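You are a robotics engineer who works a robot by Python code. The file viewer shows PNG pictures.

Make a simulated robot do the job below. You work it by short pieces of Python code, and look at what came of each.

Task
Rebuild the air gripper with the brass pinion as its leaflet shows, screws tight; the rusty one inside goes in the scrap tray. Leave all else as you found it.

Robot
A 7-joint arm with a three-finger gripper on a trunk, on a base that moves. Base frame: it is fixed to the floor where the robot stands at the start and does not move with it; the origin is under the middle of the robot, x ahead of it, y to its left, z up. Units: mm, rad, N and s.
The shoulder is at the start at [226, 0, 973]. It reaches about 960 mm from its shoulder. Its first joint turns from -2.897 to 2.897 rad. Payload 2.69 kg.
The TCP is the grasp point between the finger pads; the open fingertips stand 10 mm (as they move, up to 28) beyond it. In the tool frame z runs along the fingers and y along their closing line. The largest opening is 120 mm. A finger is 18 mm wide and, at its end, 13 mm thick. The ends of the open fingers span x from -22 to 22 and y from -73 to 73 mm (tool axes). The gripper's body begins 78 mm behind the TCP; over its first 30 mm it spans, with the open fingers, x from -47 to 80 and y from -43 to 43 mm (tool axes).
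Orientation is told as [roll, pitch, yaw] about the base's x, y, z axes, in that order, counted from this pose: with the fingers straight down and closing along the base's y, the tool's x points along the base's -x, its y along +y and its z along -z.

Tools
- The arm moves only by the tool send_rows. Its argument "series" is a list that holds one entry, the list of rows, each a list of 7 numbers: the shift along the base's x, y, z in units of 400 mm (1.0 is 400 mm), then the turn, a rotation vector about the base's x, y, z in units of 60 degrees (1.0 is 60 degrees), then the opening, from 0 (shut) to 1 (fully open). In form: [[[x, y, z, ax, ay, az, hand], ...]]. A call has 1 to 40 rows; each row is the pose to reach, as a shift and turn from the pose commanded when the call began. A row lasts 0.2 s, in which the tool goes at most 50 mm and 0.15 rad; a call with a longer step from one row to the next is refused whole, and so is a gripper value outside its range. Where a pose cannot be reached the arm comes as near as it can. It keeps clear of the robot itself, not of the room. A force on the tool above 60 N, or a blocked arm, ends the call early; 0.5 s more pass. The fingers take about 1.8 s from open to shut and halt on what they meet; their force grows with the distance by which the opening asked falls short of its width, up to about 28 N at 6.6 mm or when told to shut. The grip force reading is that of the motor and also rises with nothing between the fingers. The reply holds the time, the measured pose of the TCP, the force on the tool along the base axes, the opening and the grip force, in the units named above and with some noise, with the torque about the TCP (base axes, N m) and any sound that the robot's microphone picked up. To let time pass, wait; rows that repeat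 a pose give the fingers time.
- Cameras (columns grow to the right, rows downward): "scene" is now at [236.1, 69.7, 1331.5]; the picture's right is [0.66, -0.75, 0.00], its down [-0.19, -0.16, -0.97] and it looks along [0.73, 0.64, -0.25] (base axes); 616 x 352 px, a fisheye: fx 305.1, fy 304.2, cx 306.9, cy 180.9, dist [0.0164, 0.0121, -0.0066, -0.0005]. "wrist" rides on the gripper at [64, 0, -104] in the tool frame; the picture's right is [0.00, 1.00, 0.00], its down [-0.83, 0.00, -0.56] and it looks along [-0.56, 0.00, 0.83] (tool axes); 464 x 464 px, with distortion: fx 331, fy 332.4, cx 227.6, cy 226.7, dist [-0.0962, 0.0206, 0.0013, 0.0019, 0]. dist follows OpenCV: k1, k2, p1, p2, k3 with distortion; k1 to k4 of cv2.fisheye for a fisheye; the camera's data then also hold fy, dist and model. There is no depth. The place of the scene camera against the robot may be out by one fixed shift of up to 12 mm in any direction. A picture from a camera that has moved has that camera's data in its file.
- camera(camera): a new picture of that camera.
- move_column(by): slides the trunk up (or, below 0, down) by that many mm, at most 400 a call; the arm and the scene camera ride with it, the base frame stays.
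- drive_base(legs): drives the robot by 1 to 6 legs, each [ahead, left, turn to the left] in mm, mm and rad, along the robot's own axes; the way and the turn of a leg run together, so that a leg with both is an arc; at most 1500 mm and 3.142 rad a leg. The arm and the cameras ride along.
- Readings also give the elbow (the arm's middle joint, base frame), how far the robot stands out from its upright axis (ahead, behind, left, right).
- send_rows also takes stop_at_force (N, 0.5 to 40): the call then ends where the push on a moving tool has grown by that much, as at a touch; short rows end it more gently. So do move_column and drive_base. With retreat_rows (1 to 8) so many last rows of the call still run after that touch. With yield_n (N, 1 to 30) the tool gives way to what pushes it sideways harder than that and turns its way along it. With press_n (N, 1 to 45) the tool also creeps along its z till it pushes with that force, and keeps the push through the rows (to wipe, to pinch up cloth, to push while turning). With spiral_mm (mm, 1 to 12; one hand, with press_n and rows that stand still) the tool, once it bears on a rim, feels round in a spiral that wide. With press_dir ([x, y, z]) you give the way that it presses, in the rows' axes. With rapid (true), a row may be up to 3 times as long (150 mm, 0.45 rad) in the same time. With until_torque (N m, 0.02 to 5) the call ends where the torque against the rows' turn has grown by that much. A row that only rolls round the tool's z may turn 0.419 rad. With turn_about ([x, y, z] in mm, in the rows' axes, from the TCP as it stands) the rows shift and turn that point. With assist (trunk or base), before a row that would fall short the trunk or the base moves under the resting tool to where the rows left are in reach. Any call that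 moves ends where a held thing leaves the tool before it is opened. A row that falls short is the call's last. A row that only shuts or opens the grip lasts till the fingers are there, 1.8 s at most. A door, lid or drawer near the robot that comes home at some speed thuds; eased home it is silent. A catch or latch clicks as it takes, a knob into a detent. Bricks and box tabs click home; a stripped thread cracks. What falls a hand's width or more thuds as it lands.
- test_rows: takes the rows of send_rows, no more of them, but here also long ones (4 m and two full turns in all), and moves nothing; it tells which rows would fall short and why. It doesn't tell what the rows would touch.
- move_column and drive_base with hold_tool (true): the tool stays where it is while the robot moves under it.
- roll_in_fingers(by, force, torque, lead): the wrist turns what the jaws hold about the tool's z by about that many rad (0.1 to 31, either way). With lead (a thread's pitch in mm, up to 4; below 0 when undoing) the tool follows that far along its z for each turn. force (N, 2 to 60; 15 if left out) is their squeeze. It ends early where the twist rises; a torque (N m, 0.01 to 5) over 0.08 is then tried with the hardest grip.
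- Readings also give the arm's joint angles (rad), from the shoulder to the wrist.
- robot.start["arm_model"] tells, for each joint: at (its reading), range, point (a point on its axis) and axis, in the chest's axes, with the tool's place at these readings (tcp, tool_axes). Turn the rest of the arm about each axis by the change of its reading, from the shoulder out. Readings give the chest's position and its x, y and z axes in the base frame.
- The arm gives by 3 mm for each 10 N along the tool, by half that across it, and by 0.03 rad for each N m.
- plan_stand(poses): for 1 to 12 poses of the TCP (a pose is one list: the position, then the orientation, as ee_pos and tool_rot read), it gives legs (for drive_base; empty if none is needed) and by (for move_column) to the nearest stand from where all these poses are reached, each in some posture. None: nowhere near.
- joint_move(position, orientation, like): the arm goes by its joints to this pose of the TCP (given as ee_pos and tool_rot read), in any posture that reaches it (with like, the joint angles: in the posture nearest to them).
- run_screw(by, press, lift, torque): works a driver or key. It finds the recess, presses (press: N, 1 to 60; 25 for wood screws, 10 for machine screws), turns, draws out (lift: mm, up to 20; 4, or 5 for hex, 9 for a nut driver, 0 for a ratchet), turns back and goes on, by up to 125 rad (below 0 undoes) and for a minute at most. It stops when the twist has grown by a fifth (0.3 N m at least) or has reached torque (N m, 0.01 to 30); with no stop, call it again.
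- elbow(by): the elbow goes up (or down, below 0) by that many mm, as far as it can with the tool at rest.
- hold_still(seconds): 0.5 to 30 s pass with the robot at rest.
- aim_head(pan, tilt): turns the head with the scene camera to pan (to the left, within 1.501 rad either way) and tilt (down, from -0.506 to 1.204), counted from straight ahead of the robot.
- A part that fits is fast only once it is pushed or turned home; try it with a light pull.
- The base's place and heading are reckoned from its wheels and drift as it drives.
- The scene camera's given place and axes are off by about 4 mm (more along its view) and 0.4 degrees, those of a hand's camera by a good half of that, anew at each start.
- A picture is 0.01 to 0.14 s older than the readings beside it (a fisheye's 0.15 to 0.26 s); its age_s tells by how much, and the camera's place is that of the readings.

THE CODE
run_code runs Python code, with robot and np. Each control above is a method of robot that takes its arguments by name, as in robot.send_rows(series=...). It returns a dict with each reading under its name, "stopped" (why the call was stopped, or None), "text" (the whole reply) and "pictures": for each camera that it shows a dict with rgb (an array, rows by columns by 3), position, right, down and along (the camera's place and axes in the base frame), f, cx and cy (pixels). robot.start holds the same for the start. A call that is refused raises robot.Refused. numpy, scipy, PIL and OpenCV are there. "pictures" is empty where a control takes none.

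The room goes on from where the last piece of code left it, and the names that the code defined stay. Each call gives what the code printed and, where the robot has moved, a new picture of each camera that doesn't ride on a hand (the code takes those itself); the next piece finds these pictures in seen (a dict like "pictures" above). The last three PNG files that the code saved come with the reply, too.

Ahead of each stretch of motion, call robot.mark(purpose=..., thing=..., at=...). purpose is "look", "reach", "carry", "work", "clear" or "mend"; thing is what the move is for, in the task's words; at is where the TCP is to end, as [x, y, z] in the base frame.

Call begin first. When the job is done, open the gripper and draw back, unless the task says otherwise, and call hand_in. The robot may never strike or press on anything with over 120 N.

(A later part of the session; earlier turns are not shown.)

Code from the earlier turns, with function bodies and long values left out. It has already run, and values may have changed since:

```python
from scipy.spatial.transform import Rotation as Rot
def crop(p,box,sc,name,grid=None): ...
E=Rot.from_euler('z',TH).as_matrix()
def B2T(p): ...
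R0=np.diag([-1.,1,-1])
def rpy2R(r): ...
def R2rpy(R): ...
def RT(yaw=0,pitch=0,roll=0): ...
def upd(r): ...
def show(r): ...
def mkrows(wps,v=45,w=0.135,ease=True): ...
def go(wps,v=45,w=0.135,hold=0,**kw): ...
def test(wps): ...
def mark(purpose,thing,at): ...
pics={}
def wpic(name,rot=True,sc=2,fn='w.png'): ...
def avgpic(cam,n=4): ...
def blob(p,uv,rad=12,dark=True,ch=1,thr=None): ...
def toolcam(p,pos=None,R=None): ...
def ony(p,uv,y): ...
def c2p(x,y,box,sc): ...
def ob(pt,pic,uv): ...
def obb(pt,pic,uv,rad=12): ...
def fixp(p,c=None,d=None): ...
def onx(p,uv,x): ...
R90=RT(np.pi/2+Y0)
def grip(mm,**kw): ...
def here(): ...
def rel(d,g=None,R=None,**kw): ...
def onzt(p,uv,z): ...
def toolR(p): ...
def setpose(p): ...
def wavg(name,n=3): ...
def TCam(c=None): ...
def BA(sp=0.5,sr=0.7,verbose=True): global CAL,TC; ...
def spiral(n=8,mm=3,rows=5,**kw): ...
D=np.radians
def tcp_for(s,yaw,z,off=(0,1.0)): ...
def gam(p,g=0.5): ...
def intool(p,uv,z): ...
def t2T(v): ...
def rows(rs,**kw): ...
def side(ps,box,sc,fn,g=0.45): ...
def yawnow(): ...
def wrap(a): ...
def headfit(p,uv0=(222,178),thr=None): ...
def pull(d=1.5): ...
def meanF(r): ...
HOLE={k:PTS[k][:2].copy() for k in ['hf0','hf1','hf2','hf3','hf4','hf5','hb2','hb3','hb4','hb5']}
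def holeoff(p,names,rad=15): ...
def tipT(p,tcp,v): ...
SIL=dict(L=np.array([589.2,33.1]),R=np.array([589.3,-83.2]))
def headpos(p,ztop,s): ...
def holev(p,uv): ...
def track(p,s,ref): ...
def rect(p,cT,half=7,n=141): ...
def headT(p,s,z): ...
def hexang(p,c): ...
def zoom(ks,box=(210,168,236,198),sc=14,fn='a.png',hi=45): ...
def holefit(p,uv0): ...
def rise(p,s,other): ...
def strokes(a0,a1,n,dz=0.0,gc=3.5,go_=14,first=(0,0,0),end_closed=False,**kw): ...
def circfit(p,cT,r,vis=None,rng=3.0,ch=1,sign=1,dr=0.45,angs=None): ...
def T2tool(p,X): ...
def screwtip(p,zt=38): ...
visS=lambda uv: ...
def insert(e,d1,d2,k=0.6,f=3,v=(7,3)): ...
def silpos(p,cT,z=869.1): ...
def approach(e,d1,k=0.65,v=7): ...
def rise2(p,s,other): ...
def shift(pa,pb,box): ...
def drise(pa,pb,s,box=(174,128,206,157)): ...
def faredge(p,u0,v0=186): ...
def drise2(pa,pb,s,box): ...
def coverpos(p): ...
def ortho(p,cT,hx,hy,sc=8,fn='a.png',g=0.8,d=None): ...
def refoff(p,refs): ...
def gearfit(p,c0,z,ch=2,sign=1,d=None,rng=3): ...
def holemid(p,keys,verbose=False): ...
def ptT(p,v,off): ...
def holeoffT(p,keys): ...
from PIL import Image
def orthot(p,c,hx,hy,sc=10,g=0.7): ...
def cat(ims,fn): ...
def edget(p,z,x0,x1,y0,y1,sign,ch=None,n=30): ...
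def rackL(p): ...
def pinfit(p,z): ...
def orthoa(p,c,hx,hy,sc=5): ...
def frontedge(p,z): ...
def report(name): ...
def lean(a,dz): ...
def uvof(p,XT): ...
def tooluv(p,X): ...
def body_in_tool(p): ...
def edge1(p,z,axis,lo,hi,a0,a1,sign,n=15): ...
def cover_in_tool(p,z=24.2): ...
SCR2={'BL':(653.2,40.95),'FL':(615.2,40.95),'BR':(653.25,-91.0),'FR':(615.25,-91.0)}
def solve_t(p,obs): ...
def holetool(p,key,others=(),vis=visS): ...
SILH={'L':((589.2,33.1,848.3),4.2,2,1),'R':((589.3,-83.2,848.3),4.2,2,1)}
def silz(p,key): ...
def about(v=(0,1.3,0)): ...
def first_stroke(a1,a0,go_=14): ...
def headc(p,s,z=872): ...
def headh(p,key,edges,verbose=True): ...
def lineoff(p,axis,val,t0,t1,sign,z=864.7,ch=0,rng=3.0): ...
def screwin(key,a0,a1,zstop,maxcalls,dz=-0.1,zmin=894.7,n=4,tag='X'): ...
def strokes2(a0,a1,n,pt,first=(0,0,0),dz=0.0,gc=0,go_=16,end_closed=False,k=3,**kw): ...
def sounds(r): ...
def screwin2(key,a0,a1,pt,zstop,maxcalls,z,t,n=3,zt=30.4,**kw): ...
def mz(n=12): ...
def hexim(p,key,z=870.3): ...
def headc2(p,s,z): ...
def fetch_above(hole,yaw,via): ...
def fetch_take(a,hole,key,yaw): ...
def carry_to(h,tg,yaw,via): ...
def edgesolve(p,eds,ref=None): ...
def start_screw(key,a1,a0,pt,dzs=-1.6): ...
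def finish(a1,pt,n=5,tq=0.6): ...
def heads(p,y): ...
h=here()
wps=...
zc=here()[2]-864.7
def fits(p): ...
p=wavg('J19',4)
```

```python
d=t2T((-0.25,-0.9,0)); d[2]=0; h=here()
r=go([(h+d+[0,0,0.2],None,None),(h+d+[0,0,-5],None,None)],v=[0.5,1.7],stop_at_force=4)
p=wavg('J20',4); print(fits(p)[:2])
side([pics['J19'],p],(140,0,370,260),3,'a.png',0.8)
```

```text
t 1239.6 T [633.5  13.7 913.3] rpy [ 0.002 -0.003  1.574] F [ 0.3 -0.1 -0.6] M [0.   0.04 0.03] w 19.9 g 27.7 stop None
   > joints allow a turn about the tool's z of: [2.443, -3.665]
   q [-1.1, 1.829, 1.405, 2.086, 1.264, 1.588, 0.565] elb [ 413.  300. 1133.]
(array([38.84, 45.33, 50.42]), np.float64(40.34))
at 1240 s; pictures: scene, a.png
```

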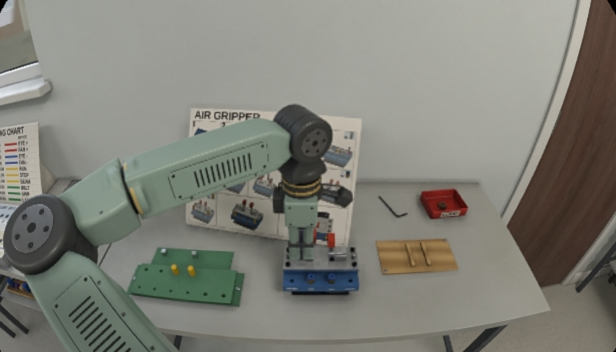

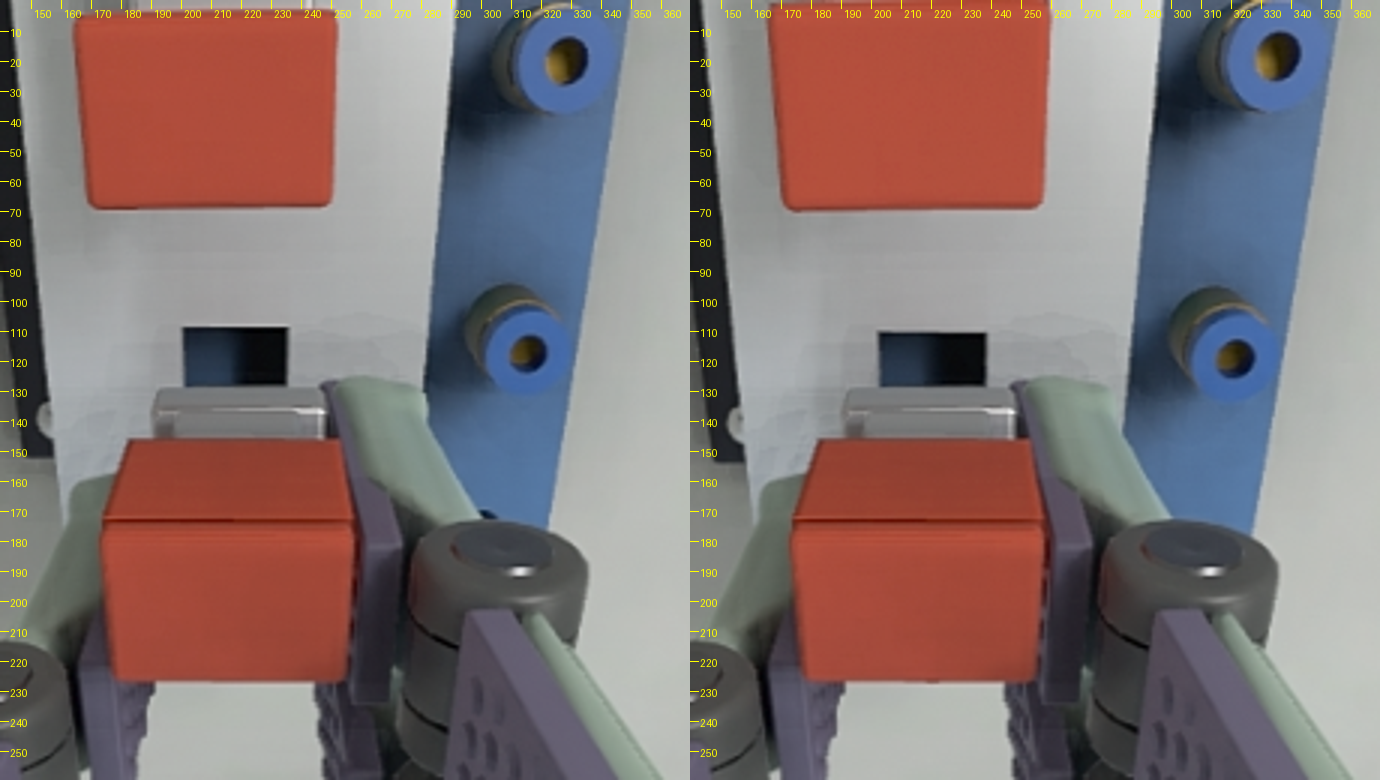

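```python
r=go([(here()+np.array([0,0,-13]),None,None)],v=2.5,stop_at_force=7)
p=wavg('J21',4); print(fits(p)[:2])
side([pics['J1'],p],(140,0,370,260),3,'a.png',0.8)
```

```text
t 1241.4 T [633.1  14.4 902.9] rpy [ 0.    -0.002  1.574] F [-0.3 -0.3  4.9] M [ 0.01 -0.03 -0.02] w 19.9 g 27.8 stop None
   > joints allow a turn about the tool's z of: [2.443, -3.665]
   q [-1.1, 1.817, 1.428, 2.096, 1.286, 1.571, 0.56] elb [ 412.  298. 1127.]
(array([38.74, 45.52, 39.76]), np.float64(40.58))
at 1241 s; pictures: scene, a.png
```

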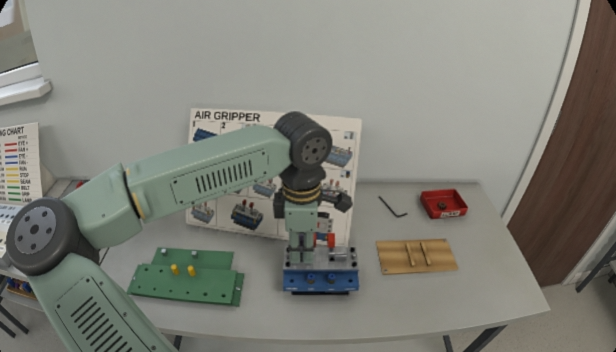

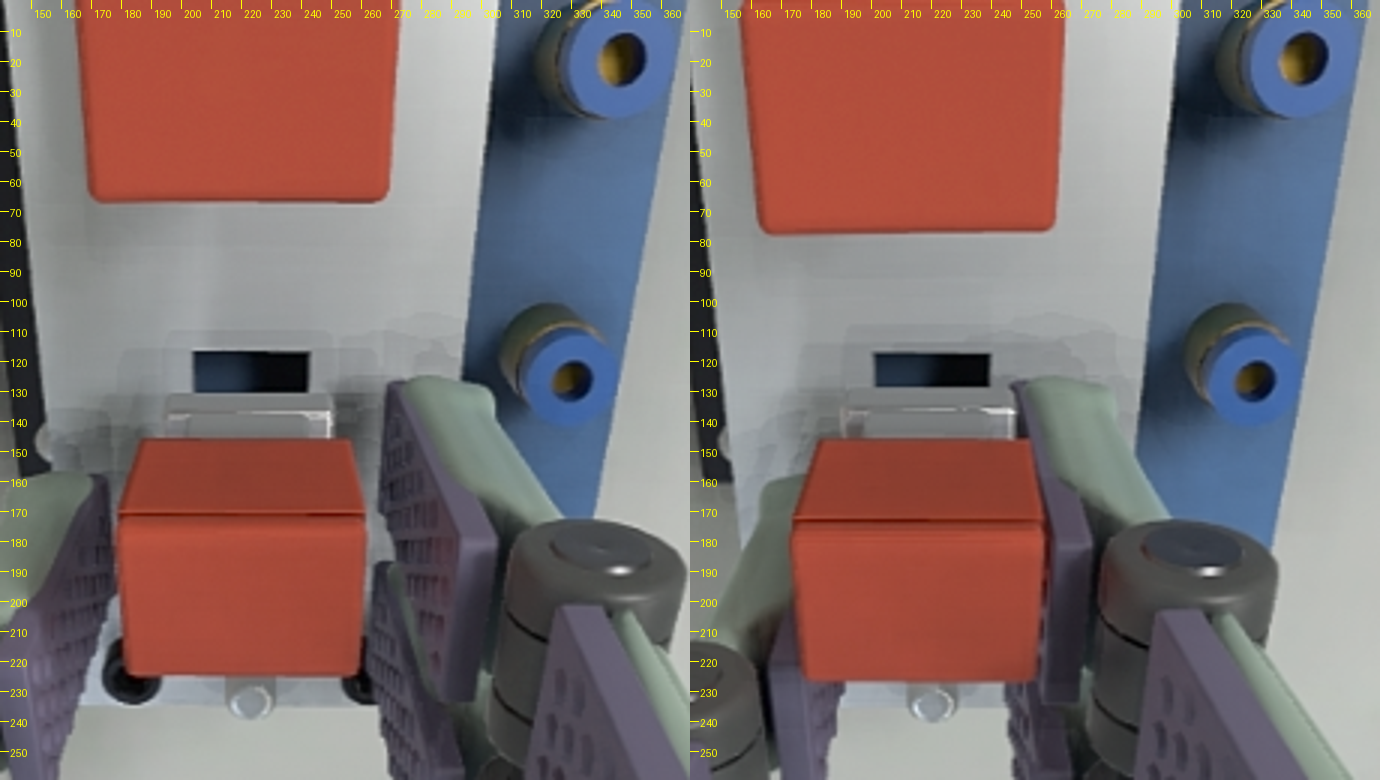

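```python
mark('work','left jaw',(633.1,14.4,902.5))
r=rows([(0,0,-1.5,0,0),(0,0,-3.0,0,0),(0,0,-3.0,0,0),(0,0,-3.0,0,0)]); show(r)
p=wavg('J22',4); print(fits(p)[:2])
side([pics['J21'],p],(140,0,370,260),3,'a.png',0.8)
```

```text
t 1242.3 T [633.1  14.4 902.9] rpy [ 0.001 -0.002  1.573] F [-0.8  0.6 11.5] M [ 0.03 -0.03  0.02] w 19.9 g 27.1 stop None
   > mean force: [-1.0, 1.18, 11.73]
   > joints allow a turn about the tool's z of: [2.443, -3.665]
   q [-1.1, 1.815, 1.428, 2.096, 1.288, 1.571, 0.56] elb [ 413.  302. 1126.]
(array([38.76, 45.56, 39.75]), np.float64(40.42))
at 1242 s; pictures: scene, a.png
```

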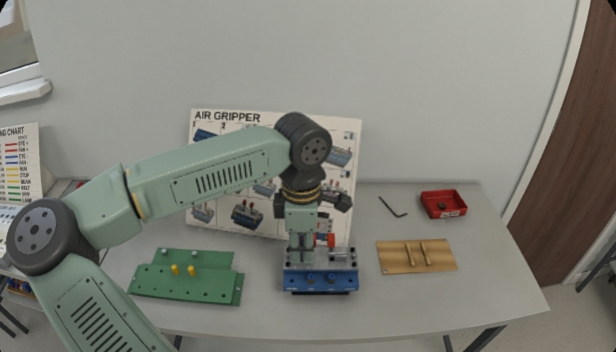

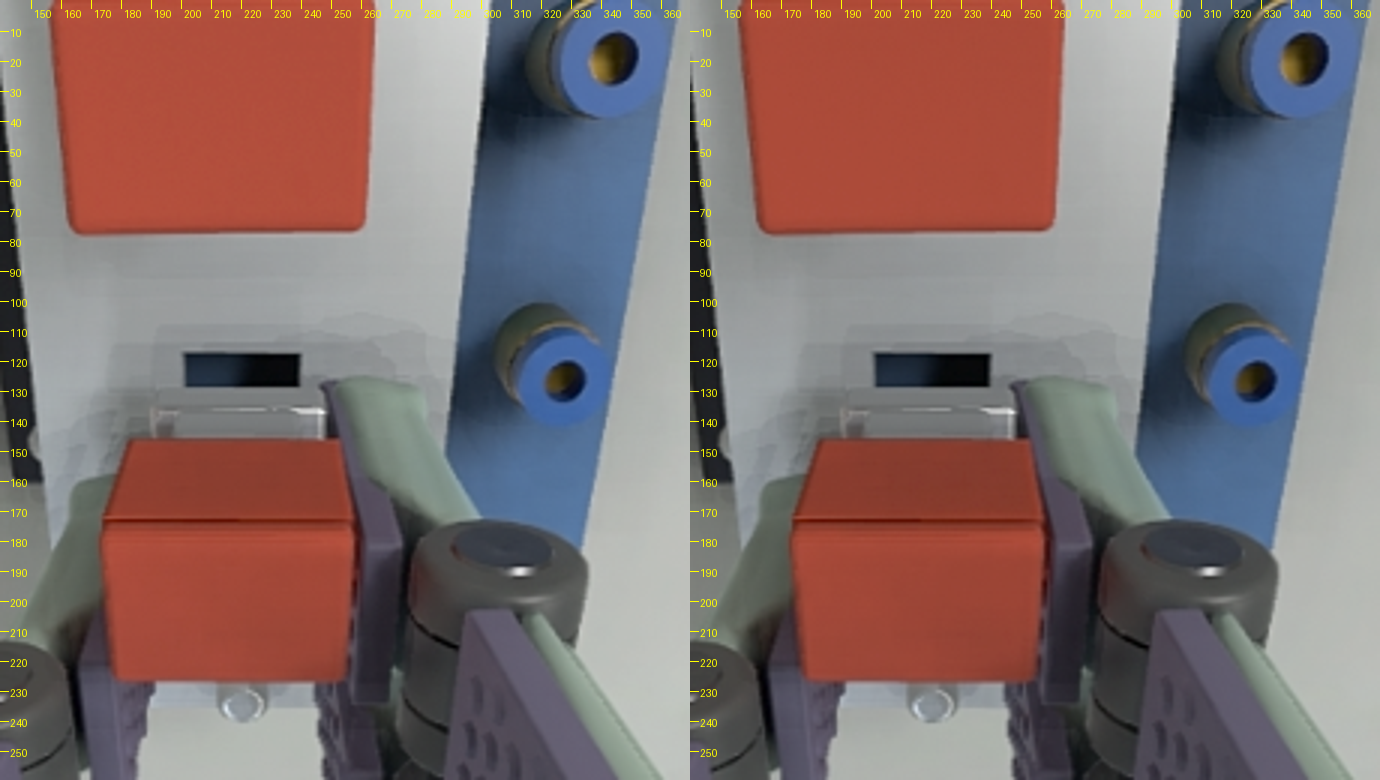

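```python
mark('clear','left jaw',(633,20,965))
r=rows([(0,0,4.3,0,0),(0,0,4.3,0,36)])
p0=wavg('J23',3)
h=here()
r=go([(h+[0,0,30],R90,36),(h+[0,12,62],R90,36)],v=[20,35])
p=wavg('J24',4)
ks=['S12','S13','S14','S15','S16','H4','H5','H6','S30','S31','S32','H8','H9','H10']
for k in ks:
    q=pics[k]; print(k,q['ee'],np.degrees(Rot.from_matrix(E.T@q['Rt']@R0).as_euler('xyz')[2]).round(1))
ims=[crop(gam(pics[k],0.8),(150,100,300,260),1.33,'t.png') for k in ks]
o=Image.new('RGB',(ims[0].width*7,ims[0].height*2))
for i,im in enumerate(ims): o.paste(im,(im.width*(i%7),im.height*(i//7)))
o.save('a.png')
side([p0,p],(100,0,370,300),2.5,'b.png',0.8)
```

```text
t 1244.6 T [634.1  25.9 966.3] rpy [0.001 0.    1.573] F [ 0.3 -0.5 -0.6] M [ 0.01 -0.   -0.04] w 36.3 g 0.0 stop None
   > joints allow a turn about the tool's z of: [2.443, -1.571]
   q [-1.129, 1.881, 1.302, 2.026, 1.173, 1.663, 0.616] elb [ 402.  298. 1154.]
S12 [589.09  32.7  911.9 ] 22.1
S13 [589.66  32.51 895.6 ] 22.1
S14 [588.11  32.28 894.2 ] 22.2
S15 [590.01  32.3  893.8 ] 22.1
S16 [590.49  31.19 899.4 ] 22.1
H4 [618.2  254.51 880.1 ] 22.1
H5 [618.42 254.86 867.6 ] 22.2
H6 [618.8  254.74 856.9 ] 22.1
S30 [589.83 -84.21 912.4 ] 3.4
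S31 [587.74 -83.85 894.2 ] 3.3
S32 [587.84 -84.51 900.4 ] 3.3
H8 [618.52 294.77 879.3 ] 21.7
H9 [617.87 292.77 869.  ] 21.6
H10 [617.44 294.38 858.5 ] 21.7
at 1245 s; pictures: scene, t.png, a.png, b.png
```

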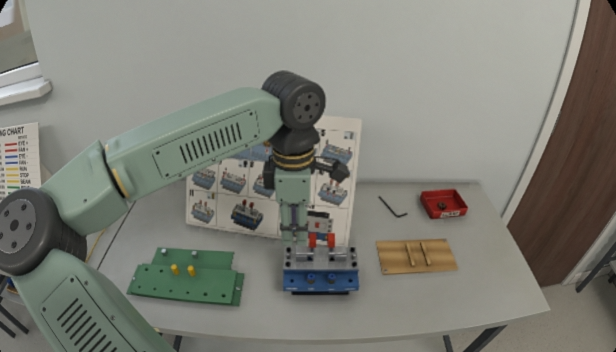

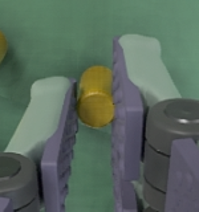

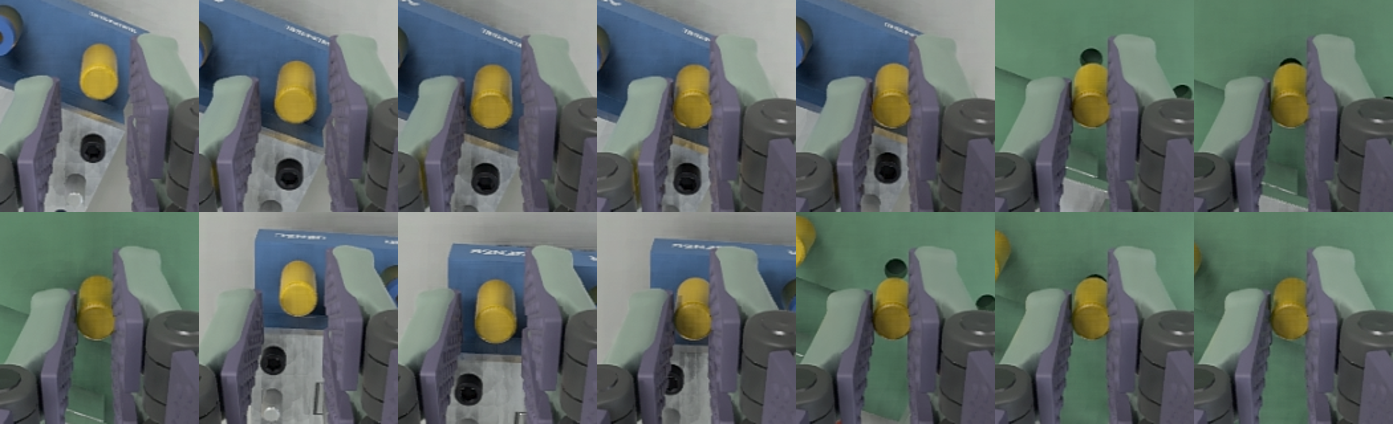

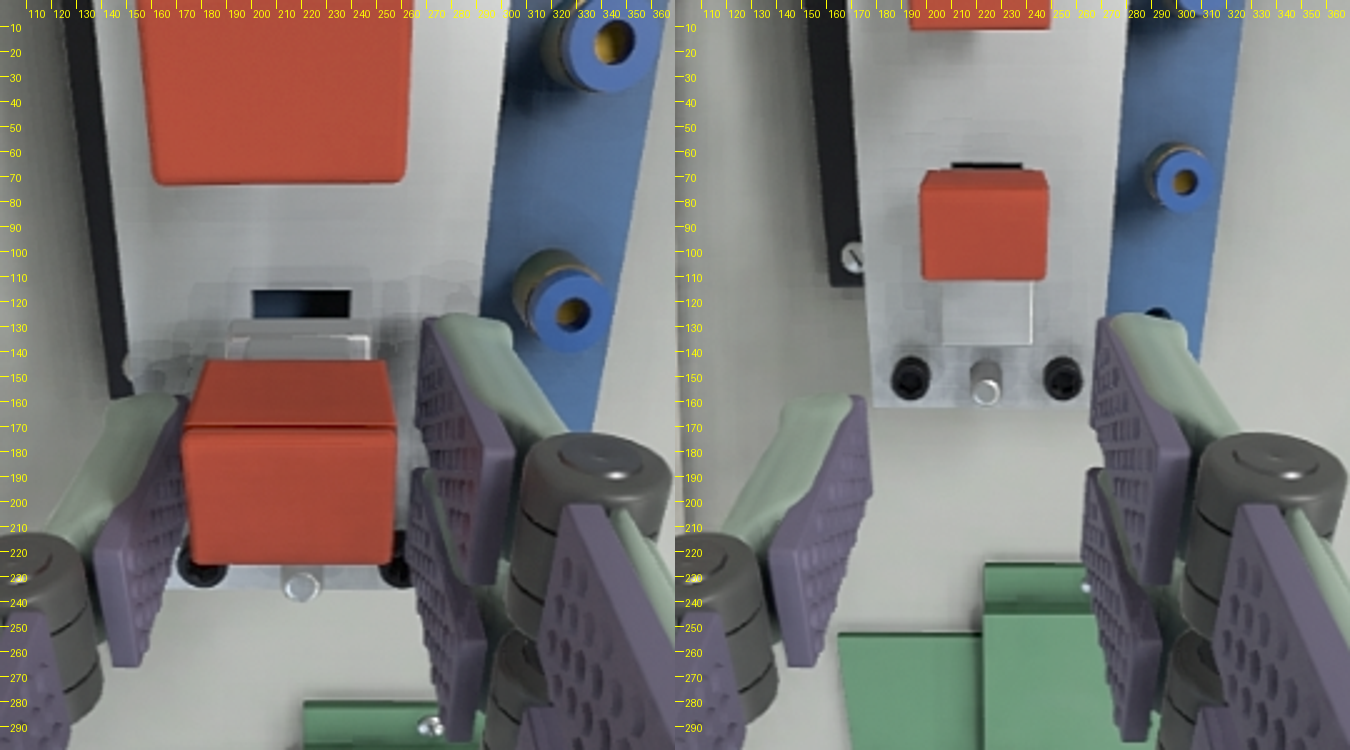

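```python
y=D(22); tg=tcp_for(HOLE['hb2'],y,857.4,(0.0,0.6)); mark('reach','silencer',tg)
wps=[((625,130,950),RT(D(55)),28),((tg[0],tg[1]-15,915),RT(y),22),((tg[0],tg[1],895),RT(y),22),((tg[0],tg[1],872),RT(y),22)]
r=go(wps,v=[45,45,30,14])
p=wavg('K1',4)
print(silpos(p,HOLE['hb2'],832.3))
for k,z,c in (('S14',869.1,SIL['L']),('S16',869.1+5.2,SIL['L']),('S31',869.1,SIL['R']),('S32',869.1+6,SIL['R']),('H6',832.3,HOLE['hb2']),('H10',832.3,HOLE['hb3'])): print(k,silpos(pics[k],c,z))
side([pics['S12'],p],(150,100,300,260),4.5,'a.png',0.8)
```

```text
t 1247.8 T [618.3 253.1 869.8] rpy [-0.001  0.006  0.382] F [-0.1  0.   0.9] M [-0.01  0.01  0.01] w 21.9 g 0.0 stop None
   > joints allow a turn about the tool's z of: [0.524, -4.712]
   q [-1.525, 1.644, 1.447, 1.922, 1.456, 1.663, 2.36] elb [ 276.  361. 1067.]
(array([-0.76,  2.21, 37.88]), array([617.31, 255.61, 831.8 ]), np.float64(0.3383842991112096))
S14 (array([-0.08, -0.24, 25.9 ]), array([588.16,  32.14, 868.6 ]), np.float64(0.2263487922803739))
S16 (array([-0.1 ,  0.6 , 25.44]), array([590.32,  32.86, 873.8 ]), np.float64(0.39099686550970053))
S31 (array([-0.71,  3.95, 25.65]), array([588.02, -80.16, 868.6 ]), np.float64(0.23128809092081384))
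S32 (array([-0.28,  0.59, 25.89]), array([588.26, -84.  , 874.6 ]), np.float64(0.3792040062212779))
H6 (array([-0.58,  0.62, 26.06]), array([618.43, 255.05, 831.8 ]), np.float64(0.453058033734567))
H10 (array([-1.09,  0.4 , 26.82]), array([618.45, 295.62, 831.8 ]), np.float64(0.4639785355801025))
at 1248 s; pictures: scene, a.png
```

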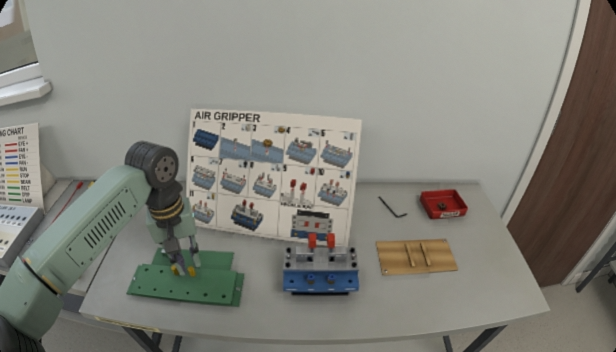

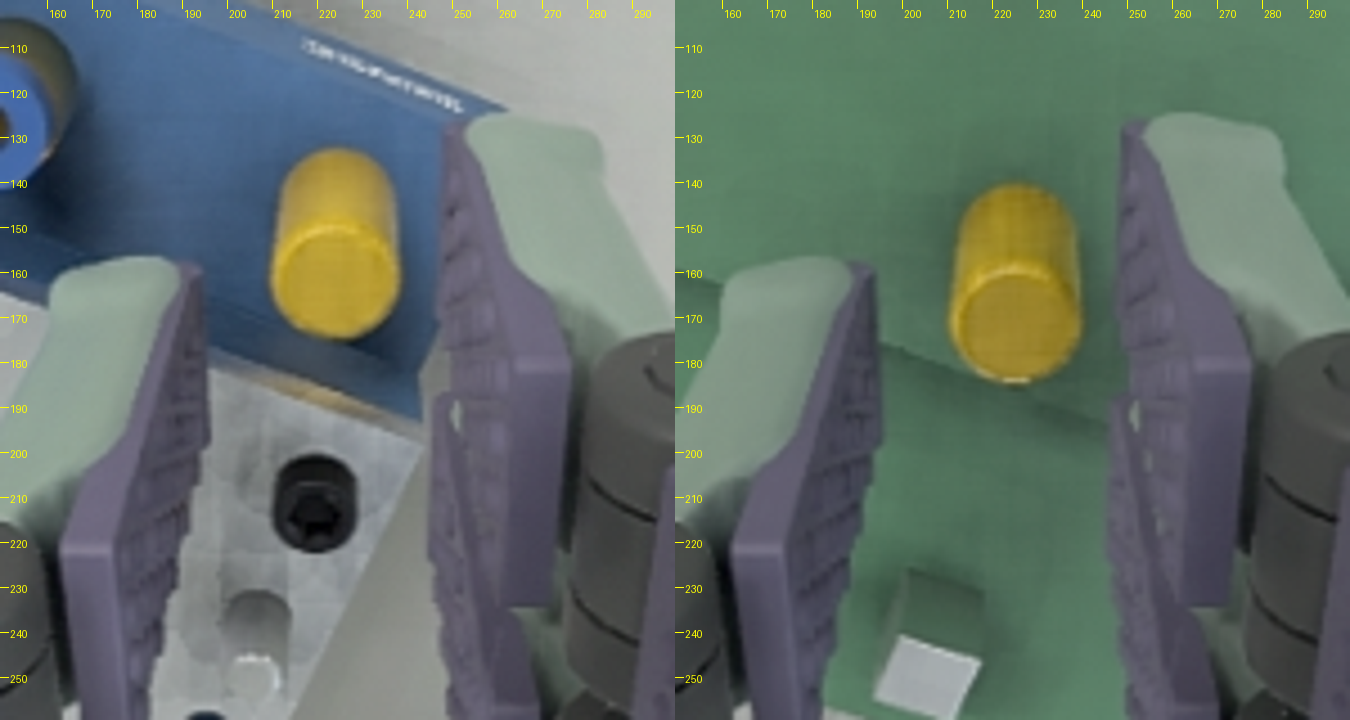

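```python
r=approach((-0.5,1.6),12.6,k=0.6,v=6)
p=wavg('K2',4)
print(silpos(p,HOLE['hb2'],832.3))
side([pics['H6'],p,pics['S16']],(170,120,280,230),4.2,'a.png',0.8)
```

```text
t 1249.3 T [617.8 255.4 855.7] rpy [-0.001  0.006  0.382] F [-0.2 -1.5  0.4] M [0.06 0.04 0.  ] w 21.9 g 0.1 stop None
   > joints allow a turn about the tool's z of: [0.524, -5.411]
   q [-1.527, 1.628, 1.47, 1.925, 1.477, 1.649, 2.361] elb [ 275.  361. 1060.]
(array([ 0.62,  0.87, 24.07]), array([616.99, 255.85, 831.8 ]), np.float64(0.3038671477320679))
at 1249 s; pictures: scene, a.png
```

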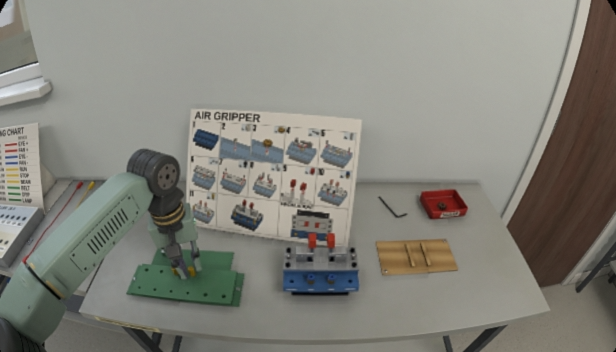

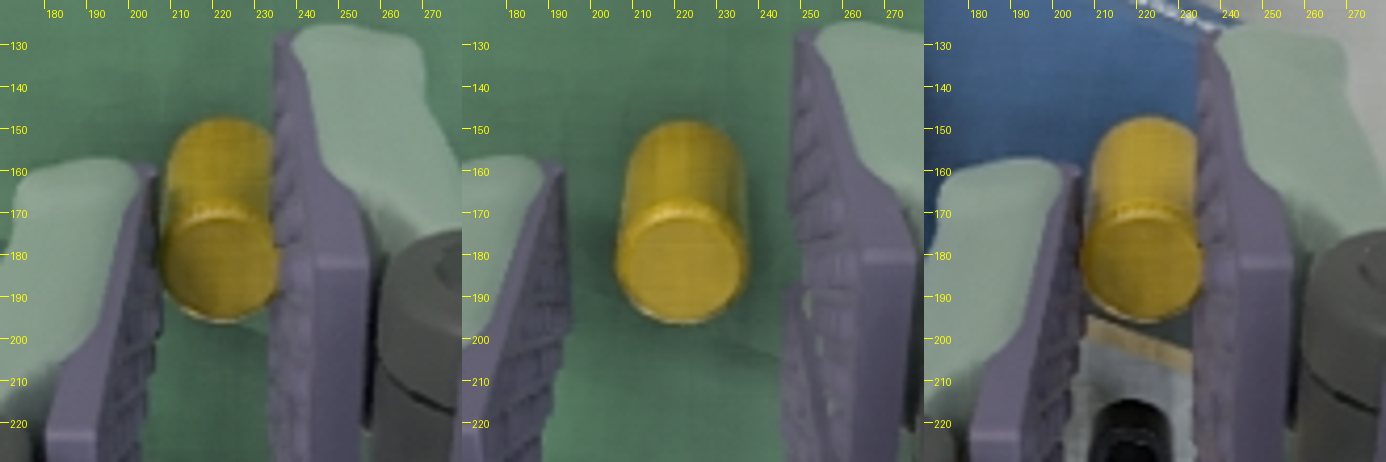

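```python
r=grip(7.5)
p0=wavg('K3',3)
y=D(22); tg=tcp_for(SIL['L'],y,894.2,(0.0,0.6)); mark('carry','silencer',tg)
h=here(); r=go([(h+[0,0,15],None,None)],v=6,stop_at_force=10)
p=wavg('K4',4)
side([pics['H5'],p0,p],(170,120,280,230),4.2,'a.png',0.8)
```

```text
t 1249.8 T [617.7 255.4 855.6] rpy [-0.001  0.006  0.382] F [-0.6  0.2 -0.5] M [-0.02  0.01  0.  ] w 11.9 g 10.9 stop None
   > mean force: [-0.15, 0.3, -0.06]
   > joints allow a turn about the tool's z of: [0.524, -5.411]
   q [-1.527, 1.628, 1.47, 1.925, 1.477, 1.648, 2.361] elb [ 275.  361. 1060.]
t 1251.1 T [618.7 255.3 871.7] rpy [0.002 0.004 0.383] F [-0.3 -0.4 -0.5] M [ 0.02  0.02 -0.02] w 11.9 g 13.5 stop None
   > joints allow a turn about the tool's z of: [0.524, -4.538]
   q [-1.527, 1.649, 1.445, 1.922, 1.452, 1.665, 2.36] elb [ 273.  359. 1070.]
at 1251 s; pictures: scene, a.png
```

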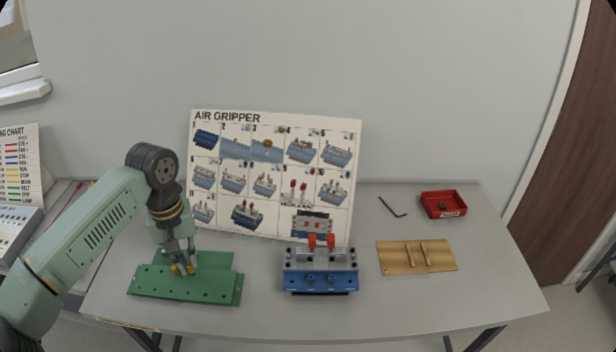

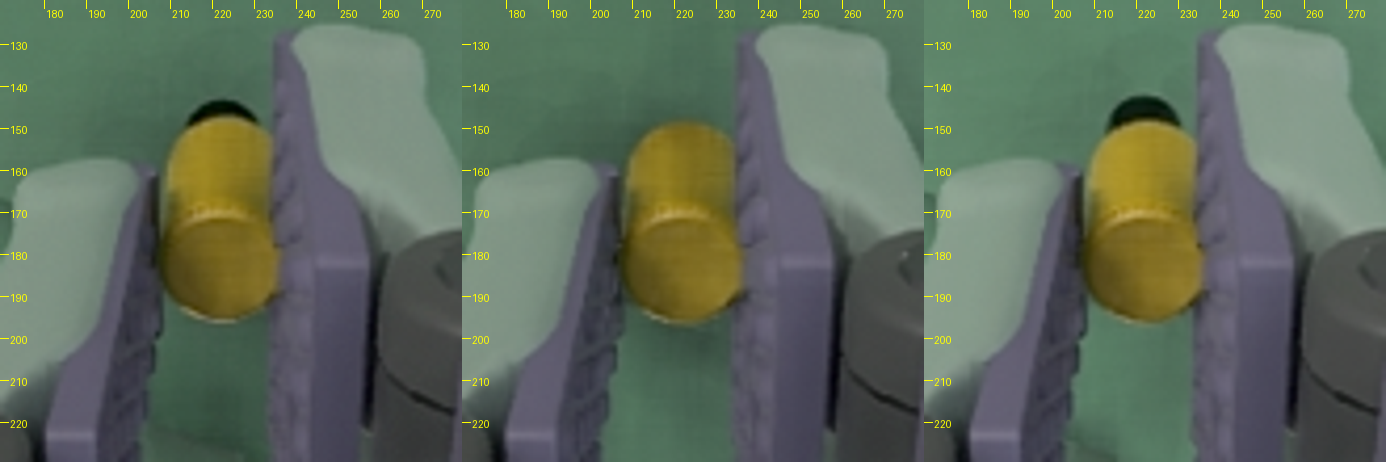

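```python
wps=[((612,240,905),None,None),((592,80,935),RT(y),None),((tg[0],tg[1],930),RT(y),None),((tg[0],tg[1],918),RT(y),None)]
r=go(wps,v=[25,40,25,7])
p=wavg('K5',4)
visK=lambda uv:(uv[:,0]<233)&(uv[:,1]<147.5)
def port(p,key):
    f,s=circfit(p,SILH[key][0],4.2,vis=visK,ch=2,rng=3); X=np.array(SILH[key][0]); obs=[(X,f)]
    for c in ((589.25,-5.2,863.3),(589.25,-45.3,863.3)):
        uv=uvof(p,c)
        if 15<uv[0]<450 and 15<uv[1]<150: obs.append((np.array(c),circfit(p,c,2.9,ch=2,rng=3)[0]))
    t,res=solve_t(p,obs); print('plain',T2tool(p,f).round(2),round(s,2),'n',len(obs),'shift',t.round(2),round(res,2),'port in tool',T2tool(p,X+t).round(2)); return T2tool(p,X+t)
a=port(p,'L')
side([p],(100,60,330,280),4.2,'a.png',0.8)
cat([orthot(p,(0,1,25.5),12,10,22,0.7),orthot(p,(0,1,46),12,10,22,0.7),orthot(pics['S16'],(0,1,46),12,10,22,0.7)],'b.png')
```

```text
t 1254.1 T [588.4  31.8 918.8] rpy [-0.006  0.     0.385] F [-0.  -1.4  0.4] M [0.02 0.02 0.02] w 11.9 g 13.4 stop None
   > joints allow a turn about the tool's z of: [1.222, -1.745]
   q [-1.23, 1.789, 1.328, 2.229, 1.251, 1.618, 1.73] elb [ 373.  324. 1124.]
plain [ 0.35  0.23 70.71] 0.35 n 3 shift [ 0.27 -1.33 -0.01] 0.59 port in tool [-0.34  0.16 70.72]
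at 1254 s; pictures: scene, a.png, b.png
```

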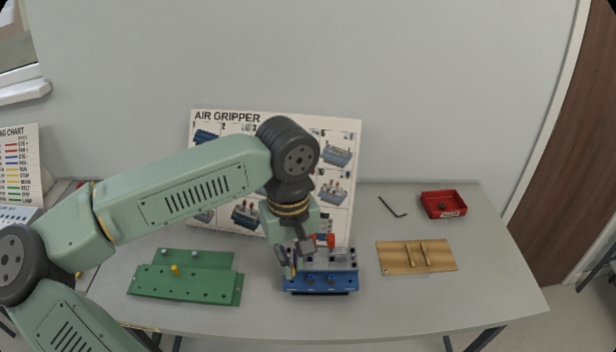

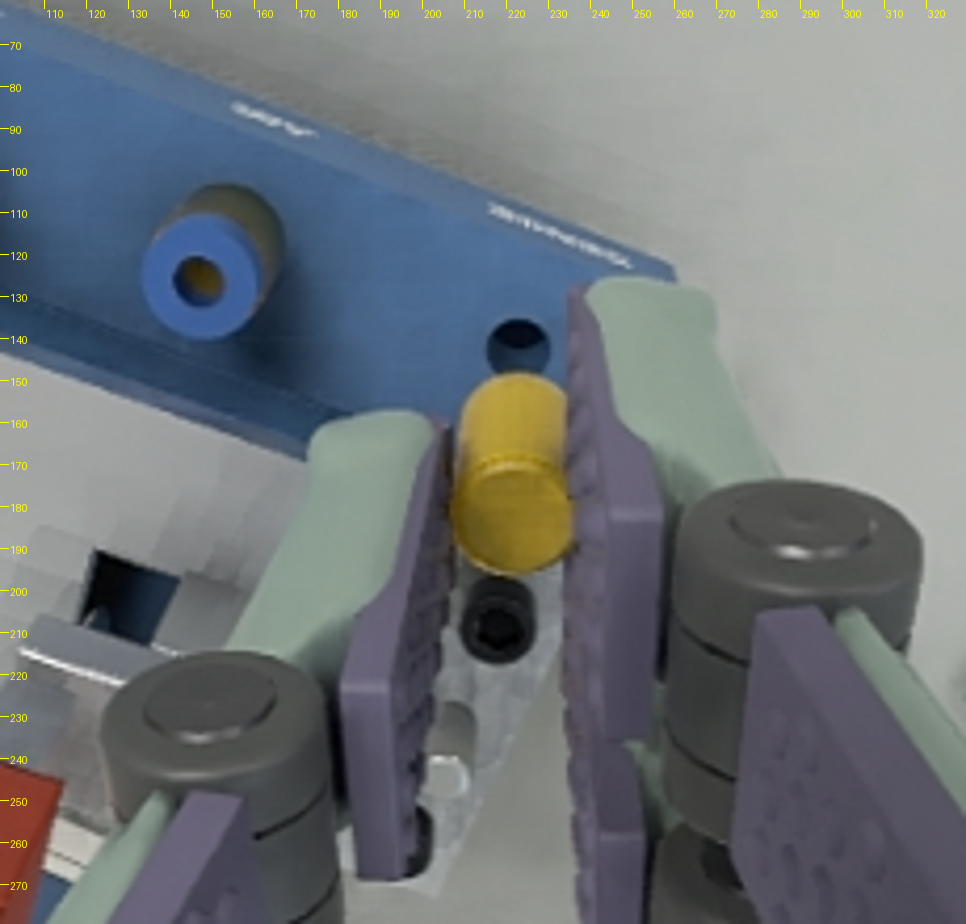

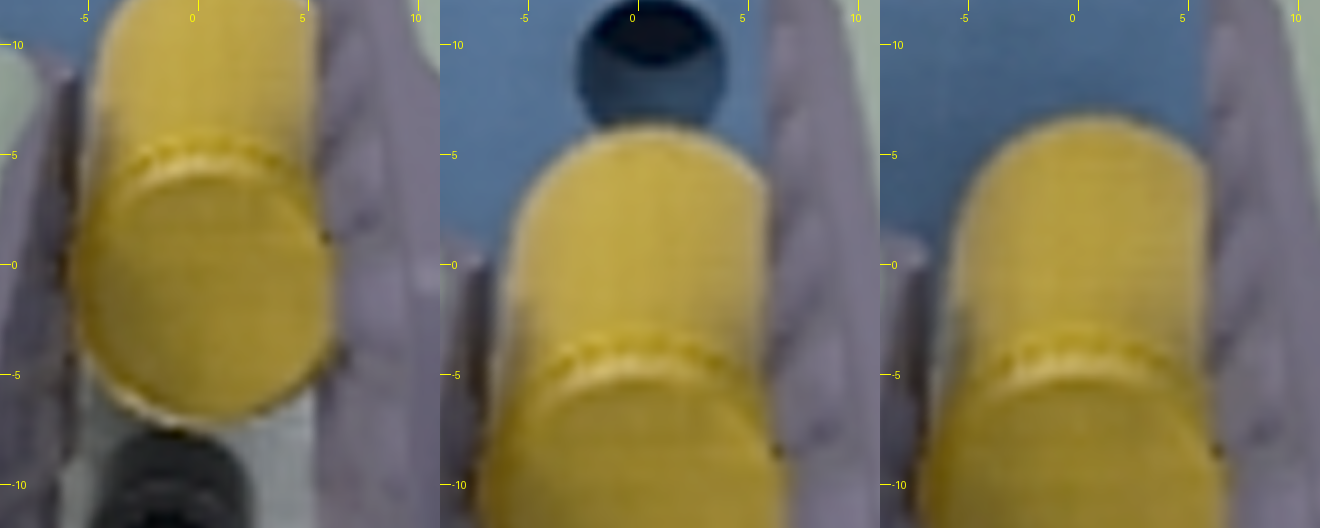

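```python
def fit1(p,y): return T2tool(p,circfit(p,(589.25,y,863.3),2.9,ch=2,rng=3)[0])
f0=fit1(p,-5.2)
r=go([(here()+np.array([0,0,-16.0]),None,None)],v=5,stop_at_force=3)
p=wavg('K6',4); f1=fit1(p,-5.2); print(f0,f1,f1-f0)
def head1(p,s): return T2tool(p,circfit(p,(s[0],s[1],870.2),4.95,ch=1,angs=yawnow()+np.linspace(-1.3,1.3,30))[0])
print(head1(pics['K5'],SCR2['FL']),head1(p,SCR2['FL']))
side([pics['K5'],p],(110,80,290,260),3.8,'a.png',0.8)
```

```text
t 1255.6 T [588.6  32.7 901.9] rpy [-0.006  0.     0.385] F [-0.2 -0.5 -0.2] M [-0.01  0.01 -0.01] w 11.9 g 13.2 stop None
   > joints allow a turn about the tool's z of: [1.222, -2.094]
   q [-1.229, 1.772, 1.365, 2.243, 1.288, 1.597, 1.724] elb [ 375.  325. 1114.]
[ 13.6  -35.38  55.91] [ 13.27 -34.82  39.48] [ -0.33   0.56 -16.43]
[-27.12  -1.85  48.86] [-27.06  -1.39  32.43]
at 1256 s; pictures: scene, a.png
```

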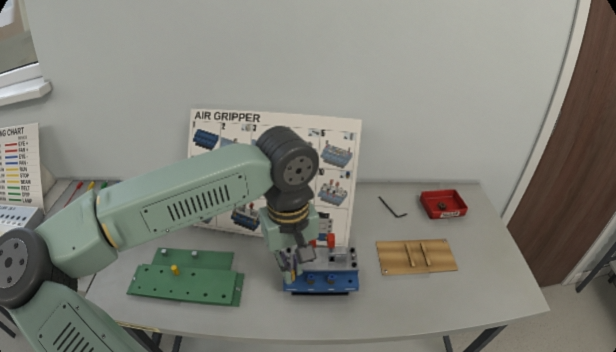

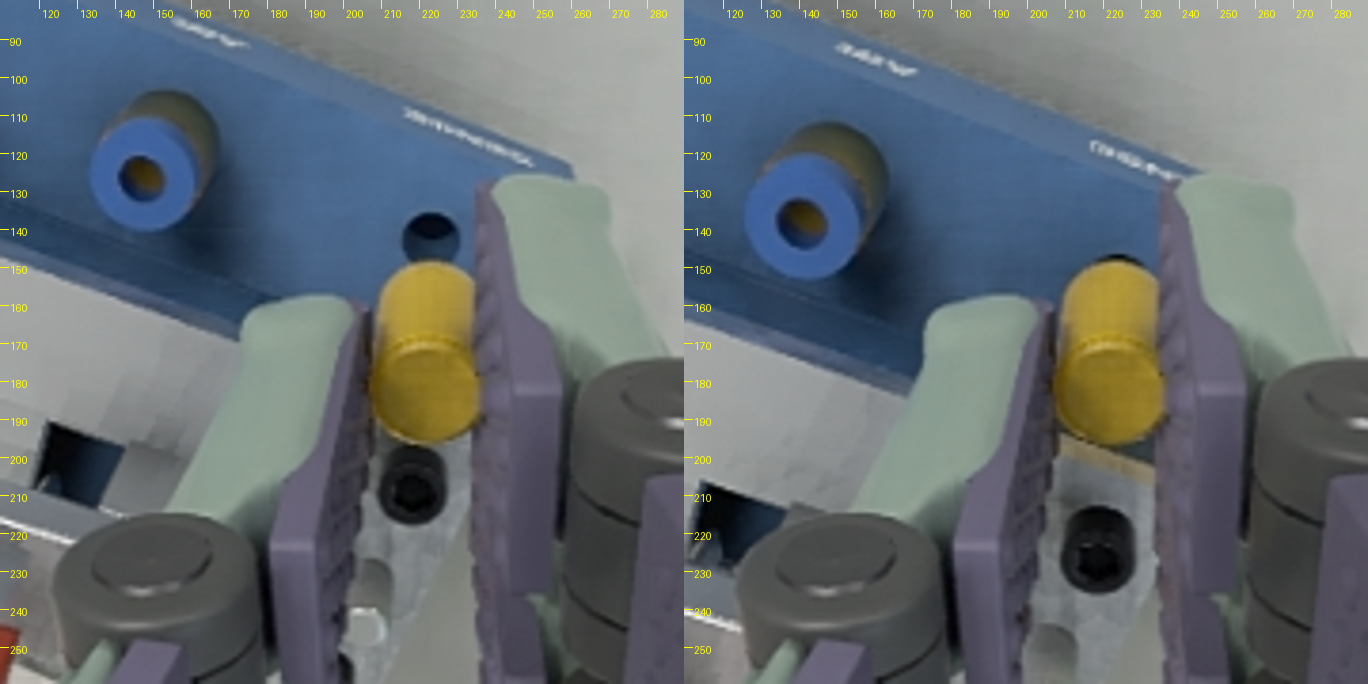

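```python
mark('work','silencer',tg)
r=go([(here()+np.array([0,0,-9.5]),None,None)],v=2,stop_at_force=7)
p=wavg('K7',4); print(fit1(p,-5.2),head1(p,SCR2['FL']),'| seated:',fit1(pics['S14'],-5.2),head1(pics['S14'],SCR2['FL']))
side([pics['S14'],pics['K6'],p],(130,100,280,260),3.1,'a.png',0.8)
```

```text
t 1257.2 T [589.   32.6 894.4] rpy [-0.006  0.     0.385] F [ 0.6 -0.5  2. ] M [-0.04  0.01 -0.03] w 11.9 g 13.9 stop None
   > joints allow a turn about the tool's z of: [1.222, -2.269]
   q [-1.229, 1.761, 1.386, 2.25, 1.309, 1.587, 1.723] elb [ 376.  329. 1110.]
[ 13.44 -35.39  31.07] [-26.89  -2.05  24.04] | seated: [ 13.44 -35.9   31.36] [-27.48  -2.76  24.26]
at 1257 s; pictures: scene, a.png
```

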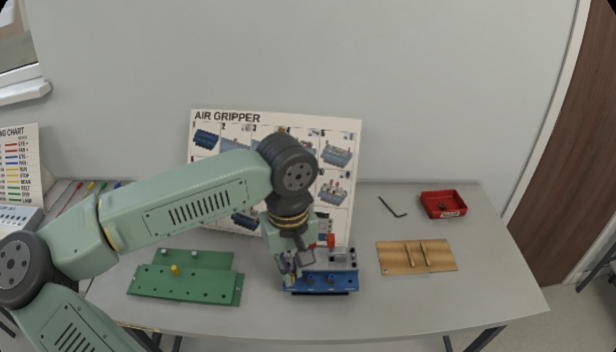

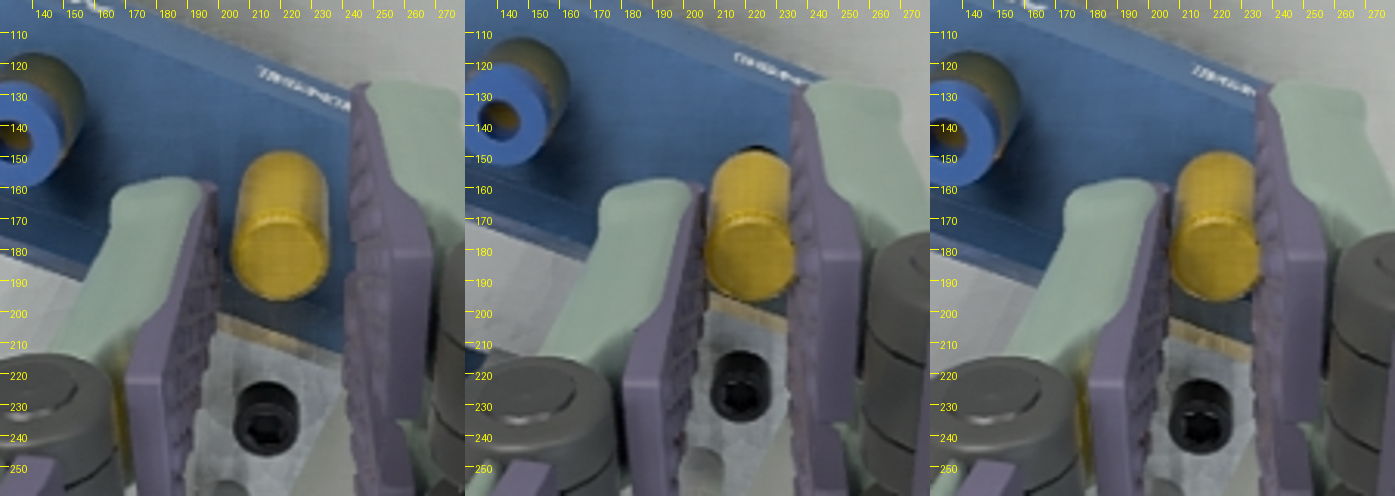

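```python
import inspect
print(here())
print(SIL,SILH,HOLE)
```

```text
[588.96  32.64 894.4 ]
{'L': array([589.2,  33.1]), 'R': array([589.3, -83.2])} {'L': ((589.2, 33.1, 848.3), 4.2, 2, 1), 'R': ((589.3, -83.2, 848.3), 4.2, 2, 1)} {'hf0': array([568.47, 174.59]), 'hf1': array([568.43, 214.5 ]), 'hf2': array([568.33, 254.45]), 'hf3': array([568.24, 294.33]), 'hf4': array([568.15, 334.26]), 'hf5': array([568.1 , 374.08]), 'hb2': array([618.19, 254.49]), 'hb3': array([618.13, 294.42]), 'hb4': array([618.08, 334.32]), 'hb5': array([617.88, 374.3 ])}
at 1257 s; pictures: none, as the robot has not moved
```

```python
p=wavg('K8',4)
print([k for k in pics if k.startswith('S') or k.startswith('K')])
for k in ['S13','S14','S15','S16','K6','K7','K8']:
    if k in pics: print(k,pics[k]['ee'].round(1))
from PIL import Image
def g8(q,g=0.5): return (255*(np.asarray(q['rgb'],float)/255)**g).astype(np.uint8)
im=np.hstack([g8(pics['S14']),g8(p)])
Image.fromarray(im).resize((1856,928),Image.LANCZOS).save('a.png')
```

```text
['S5', 'S1', 'S2', 'S3', 'S4', 'S6', 'S7', 'S8', 'S9', 'S10', 'S11', 'S12', 'S13', 'S14', 'S15', 'S16', 'S17', 'S18', 'S19', 'S20', 'S21', 'S22', 'S23', 'S24', 'S25', 'S26', 'S27', 'S28', 'S29', 'S30', 'S31', 'S32', 'S33', 'S34', 'S35', 'S36', 'S37', 'S38', 'S39', 'S40', 'S41', 'S42', 'S43', 'S44', 'S45', 'S46', 'S47', 'S48', 'S49', 'S50', 'S51', 'S52', 'S53', 'S54', 'S55', 'S56', 'S57', 'S58', 'S59', 'S60', 'S61', 'S62', 'S63', 'S64', 'S65', 'S66', 'S67', 'S68', 'S69', 'S70', 'S71', 'S72', 'S73', 'S74', 'S75', 'S76', 'S77', 'S78', 'S79', 'S80', 'S81', 'S82', 'S84', 'S85', 'S86', 'S87', 'S88', 'S89', 'S90', 'K1', 'K2', 'K3', 'K4', 'K5', 'K6', 'K7', 'K8']
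S13 [589.7  32.5 895.6]
S14 [588.1  32.3 894.2]
S15 [590.   32.3 893.8]
S16 [590.5  31.2 899.4]
K6 [588.6  32.7 901.9]
K7 [589.   32.6 894.4]
K8 [589.   32.6 894.4]
at 1257 s; pictures: a.png
```

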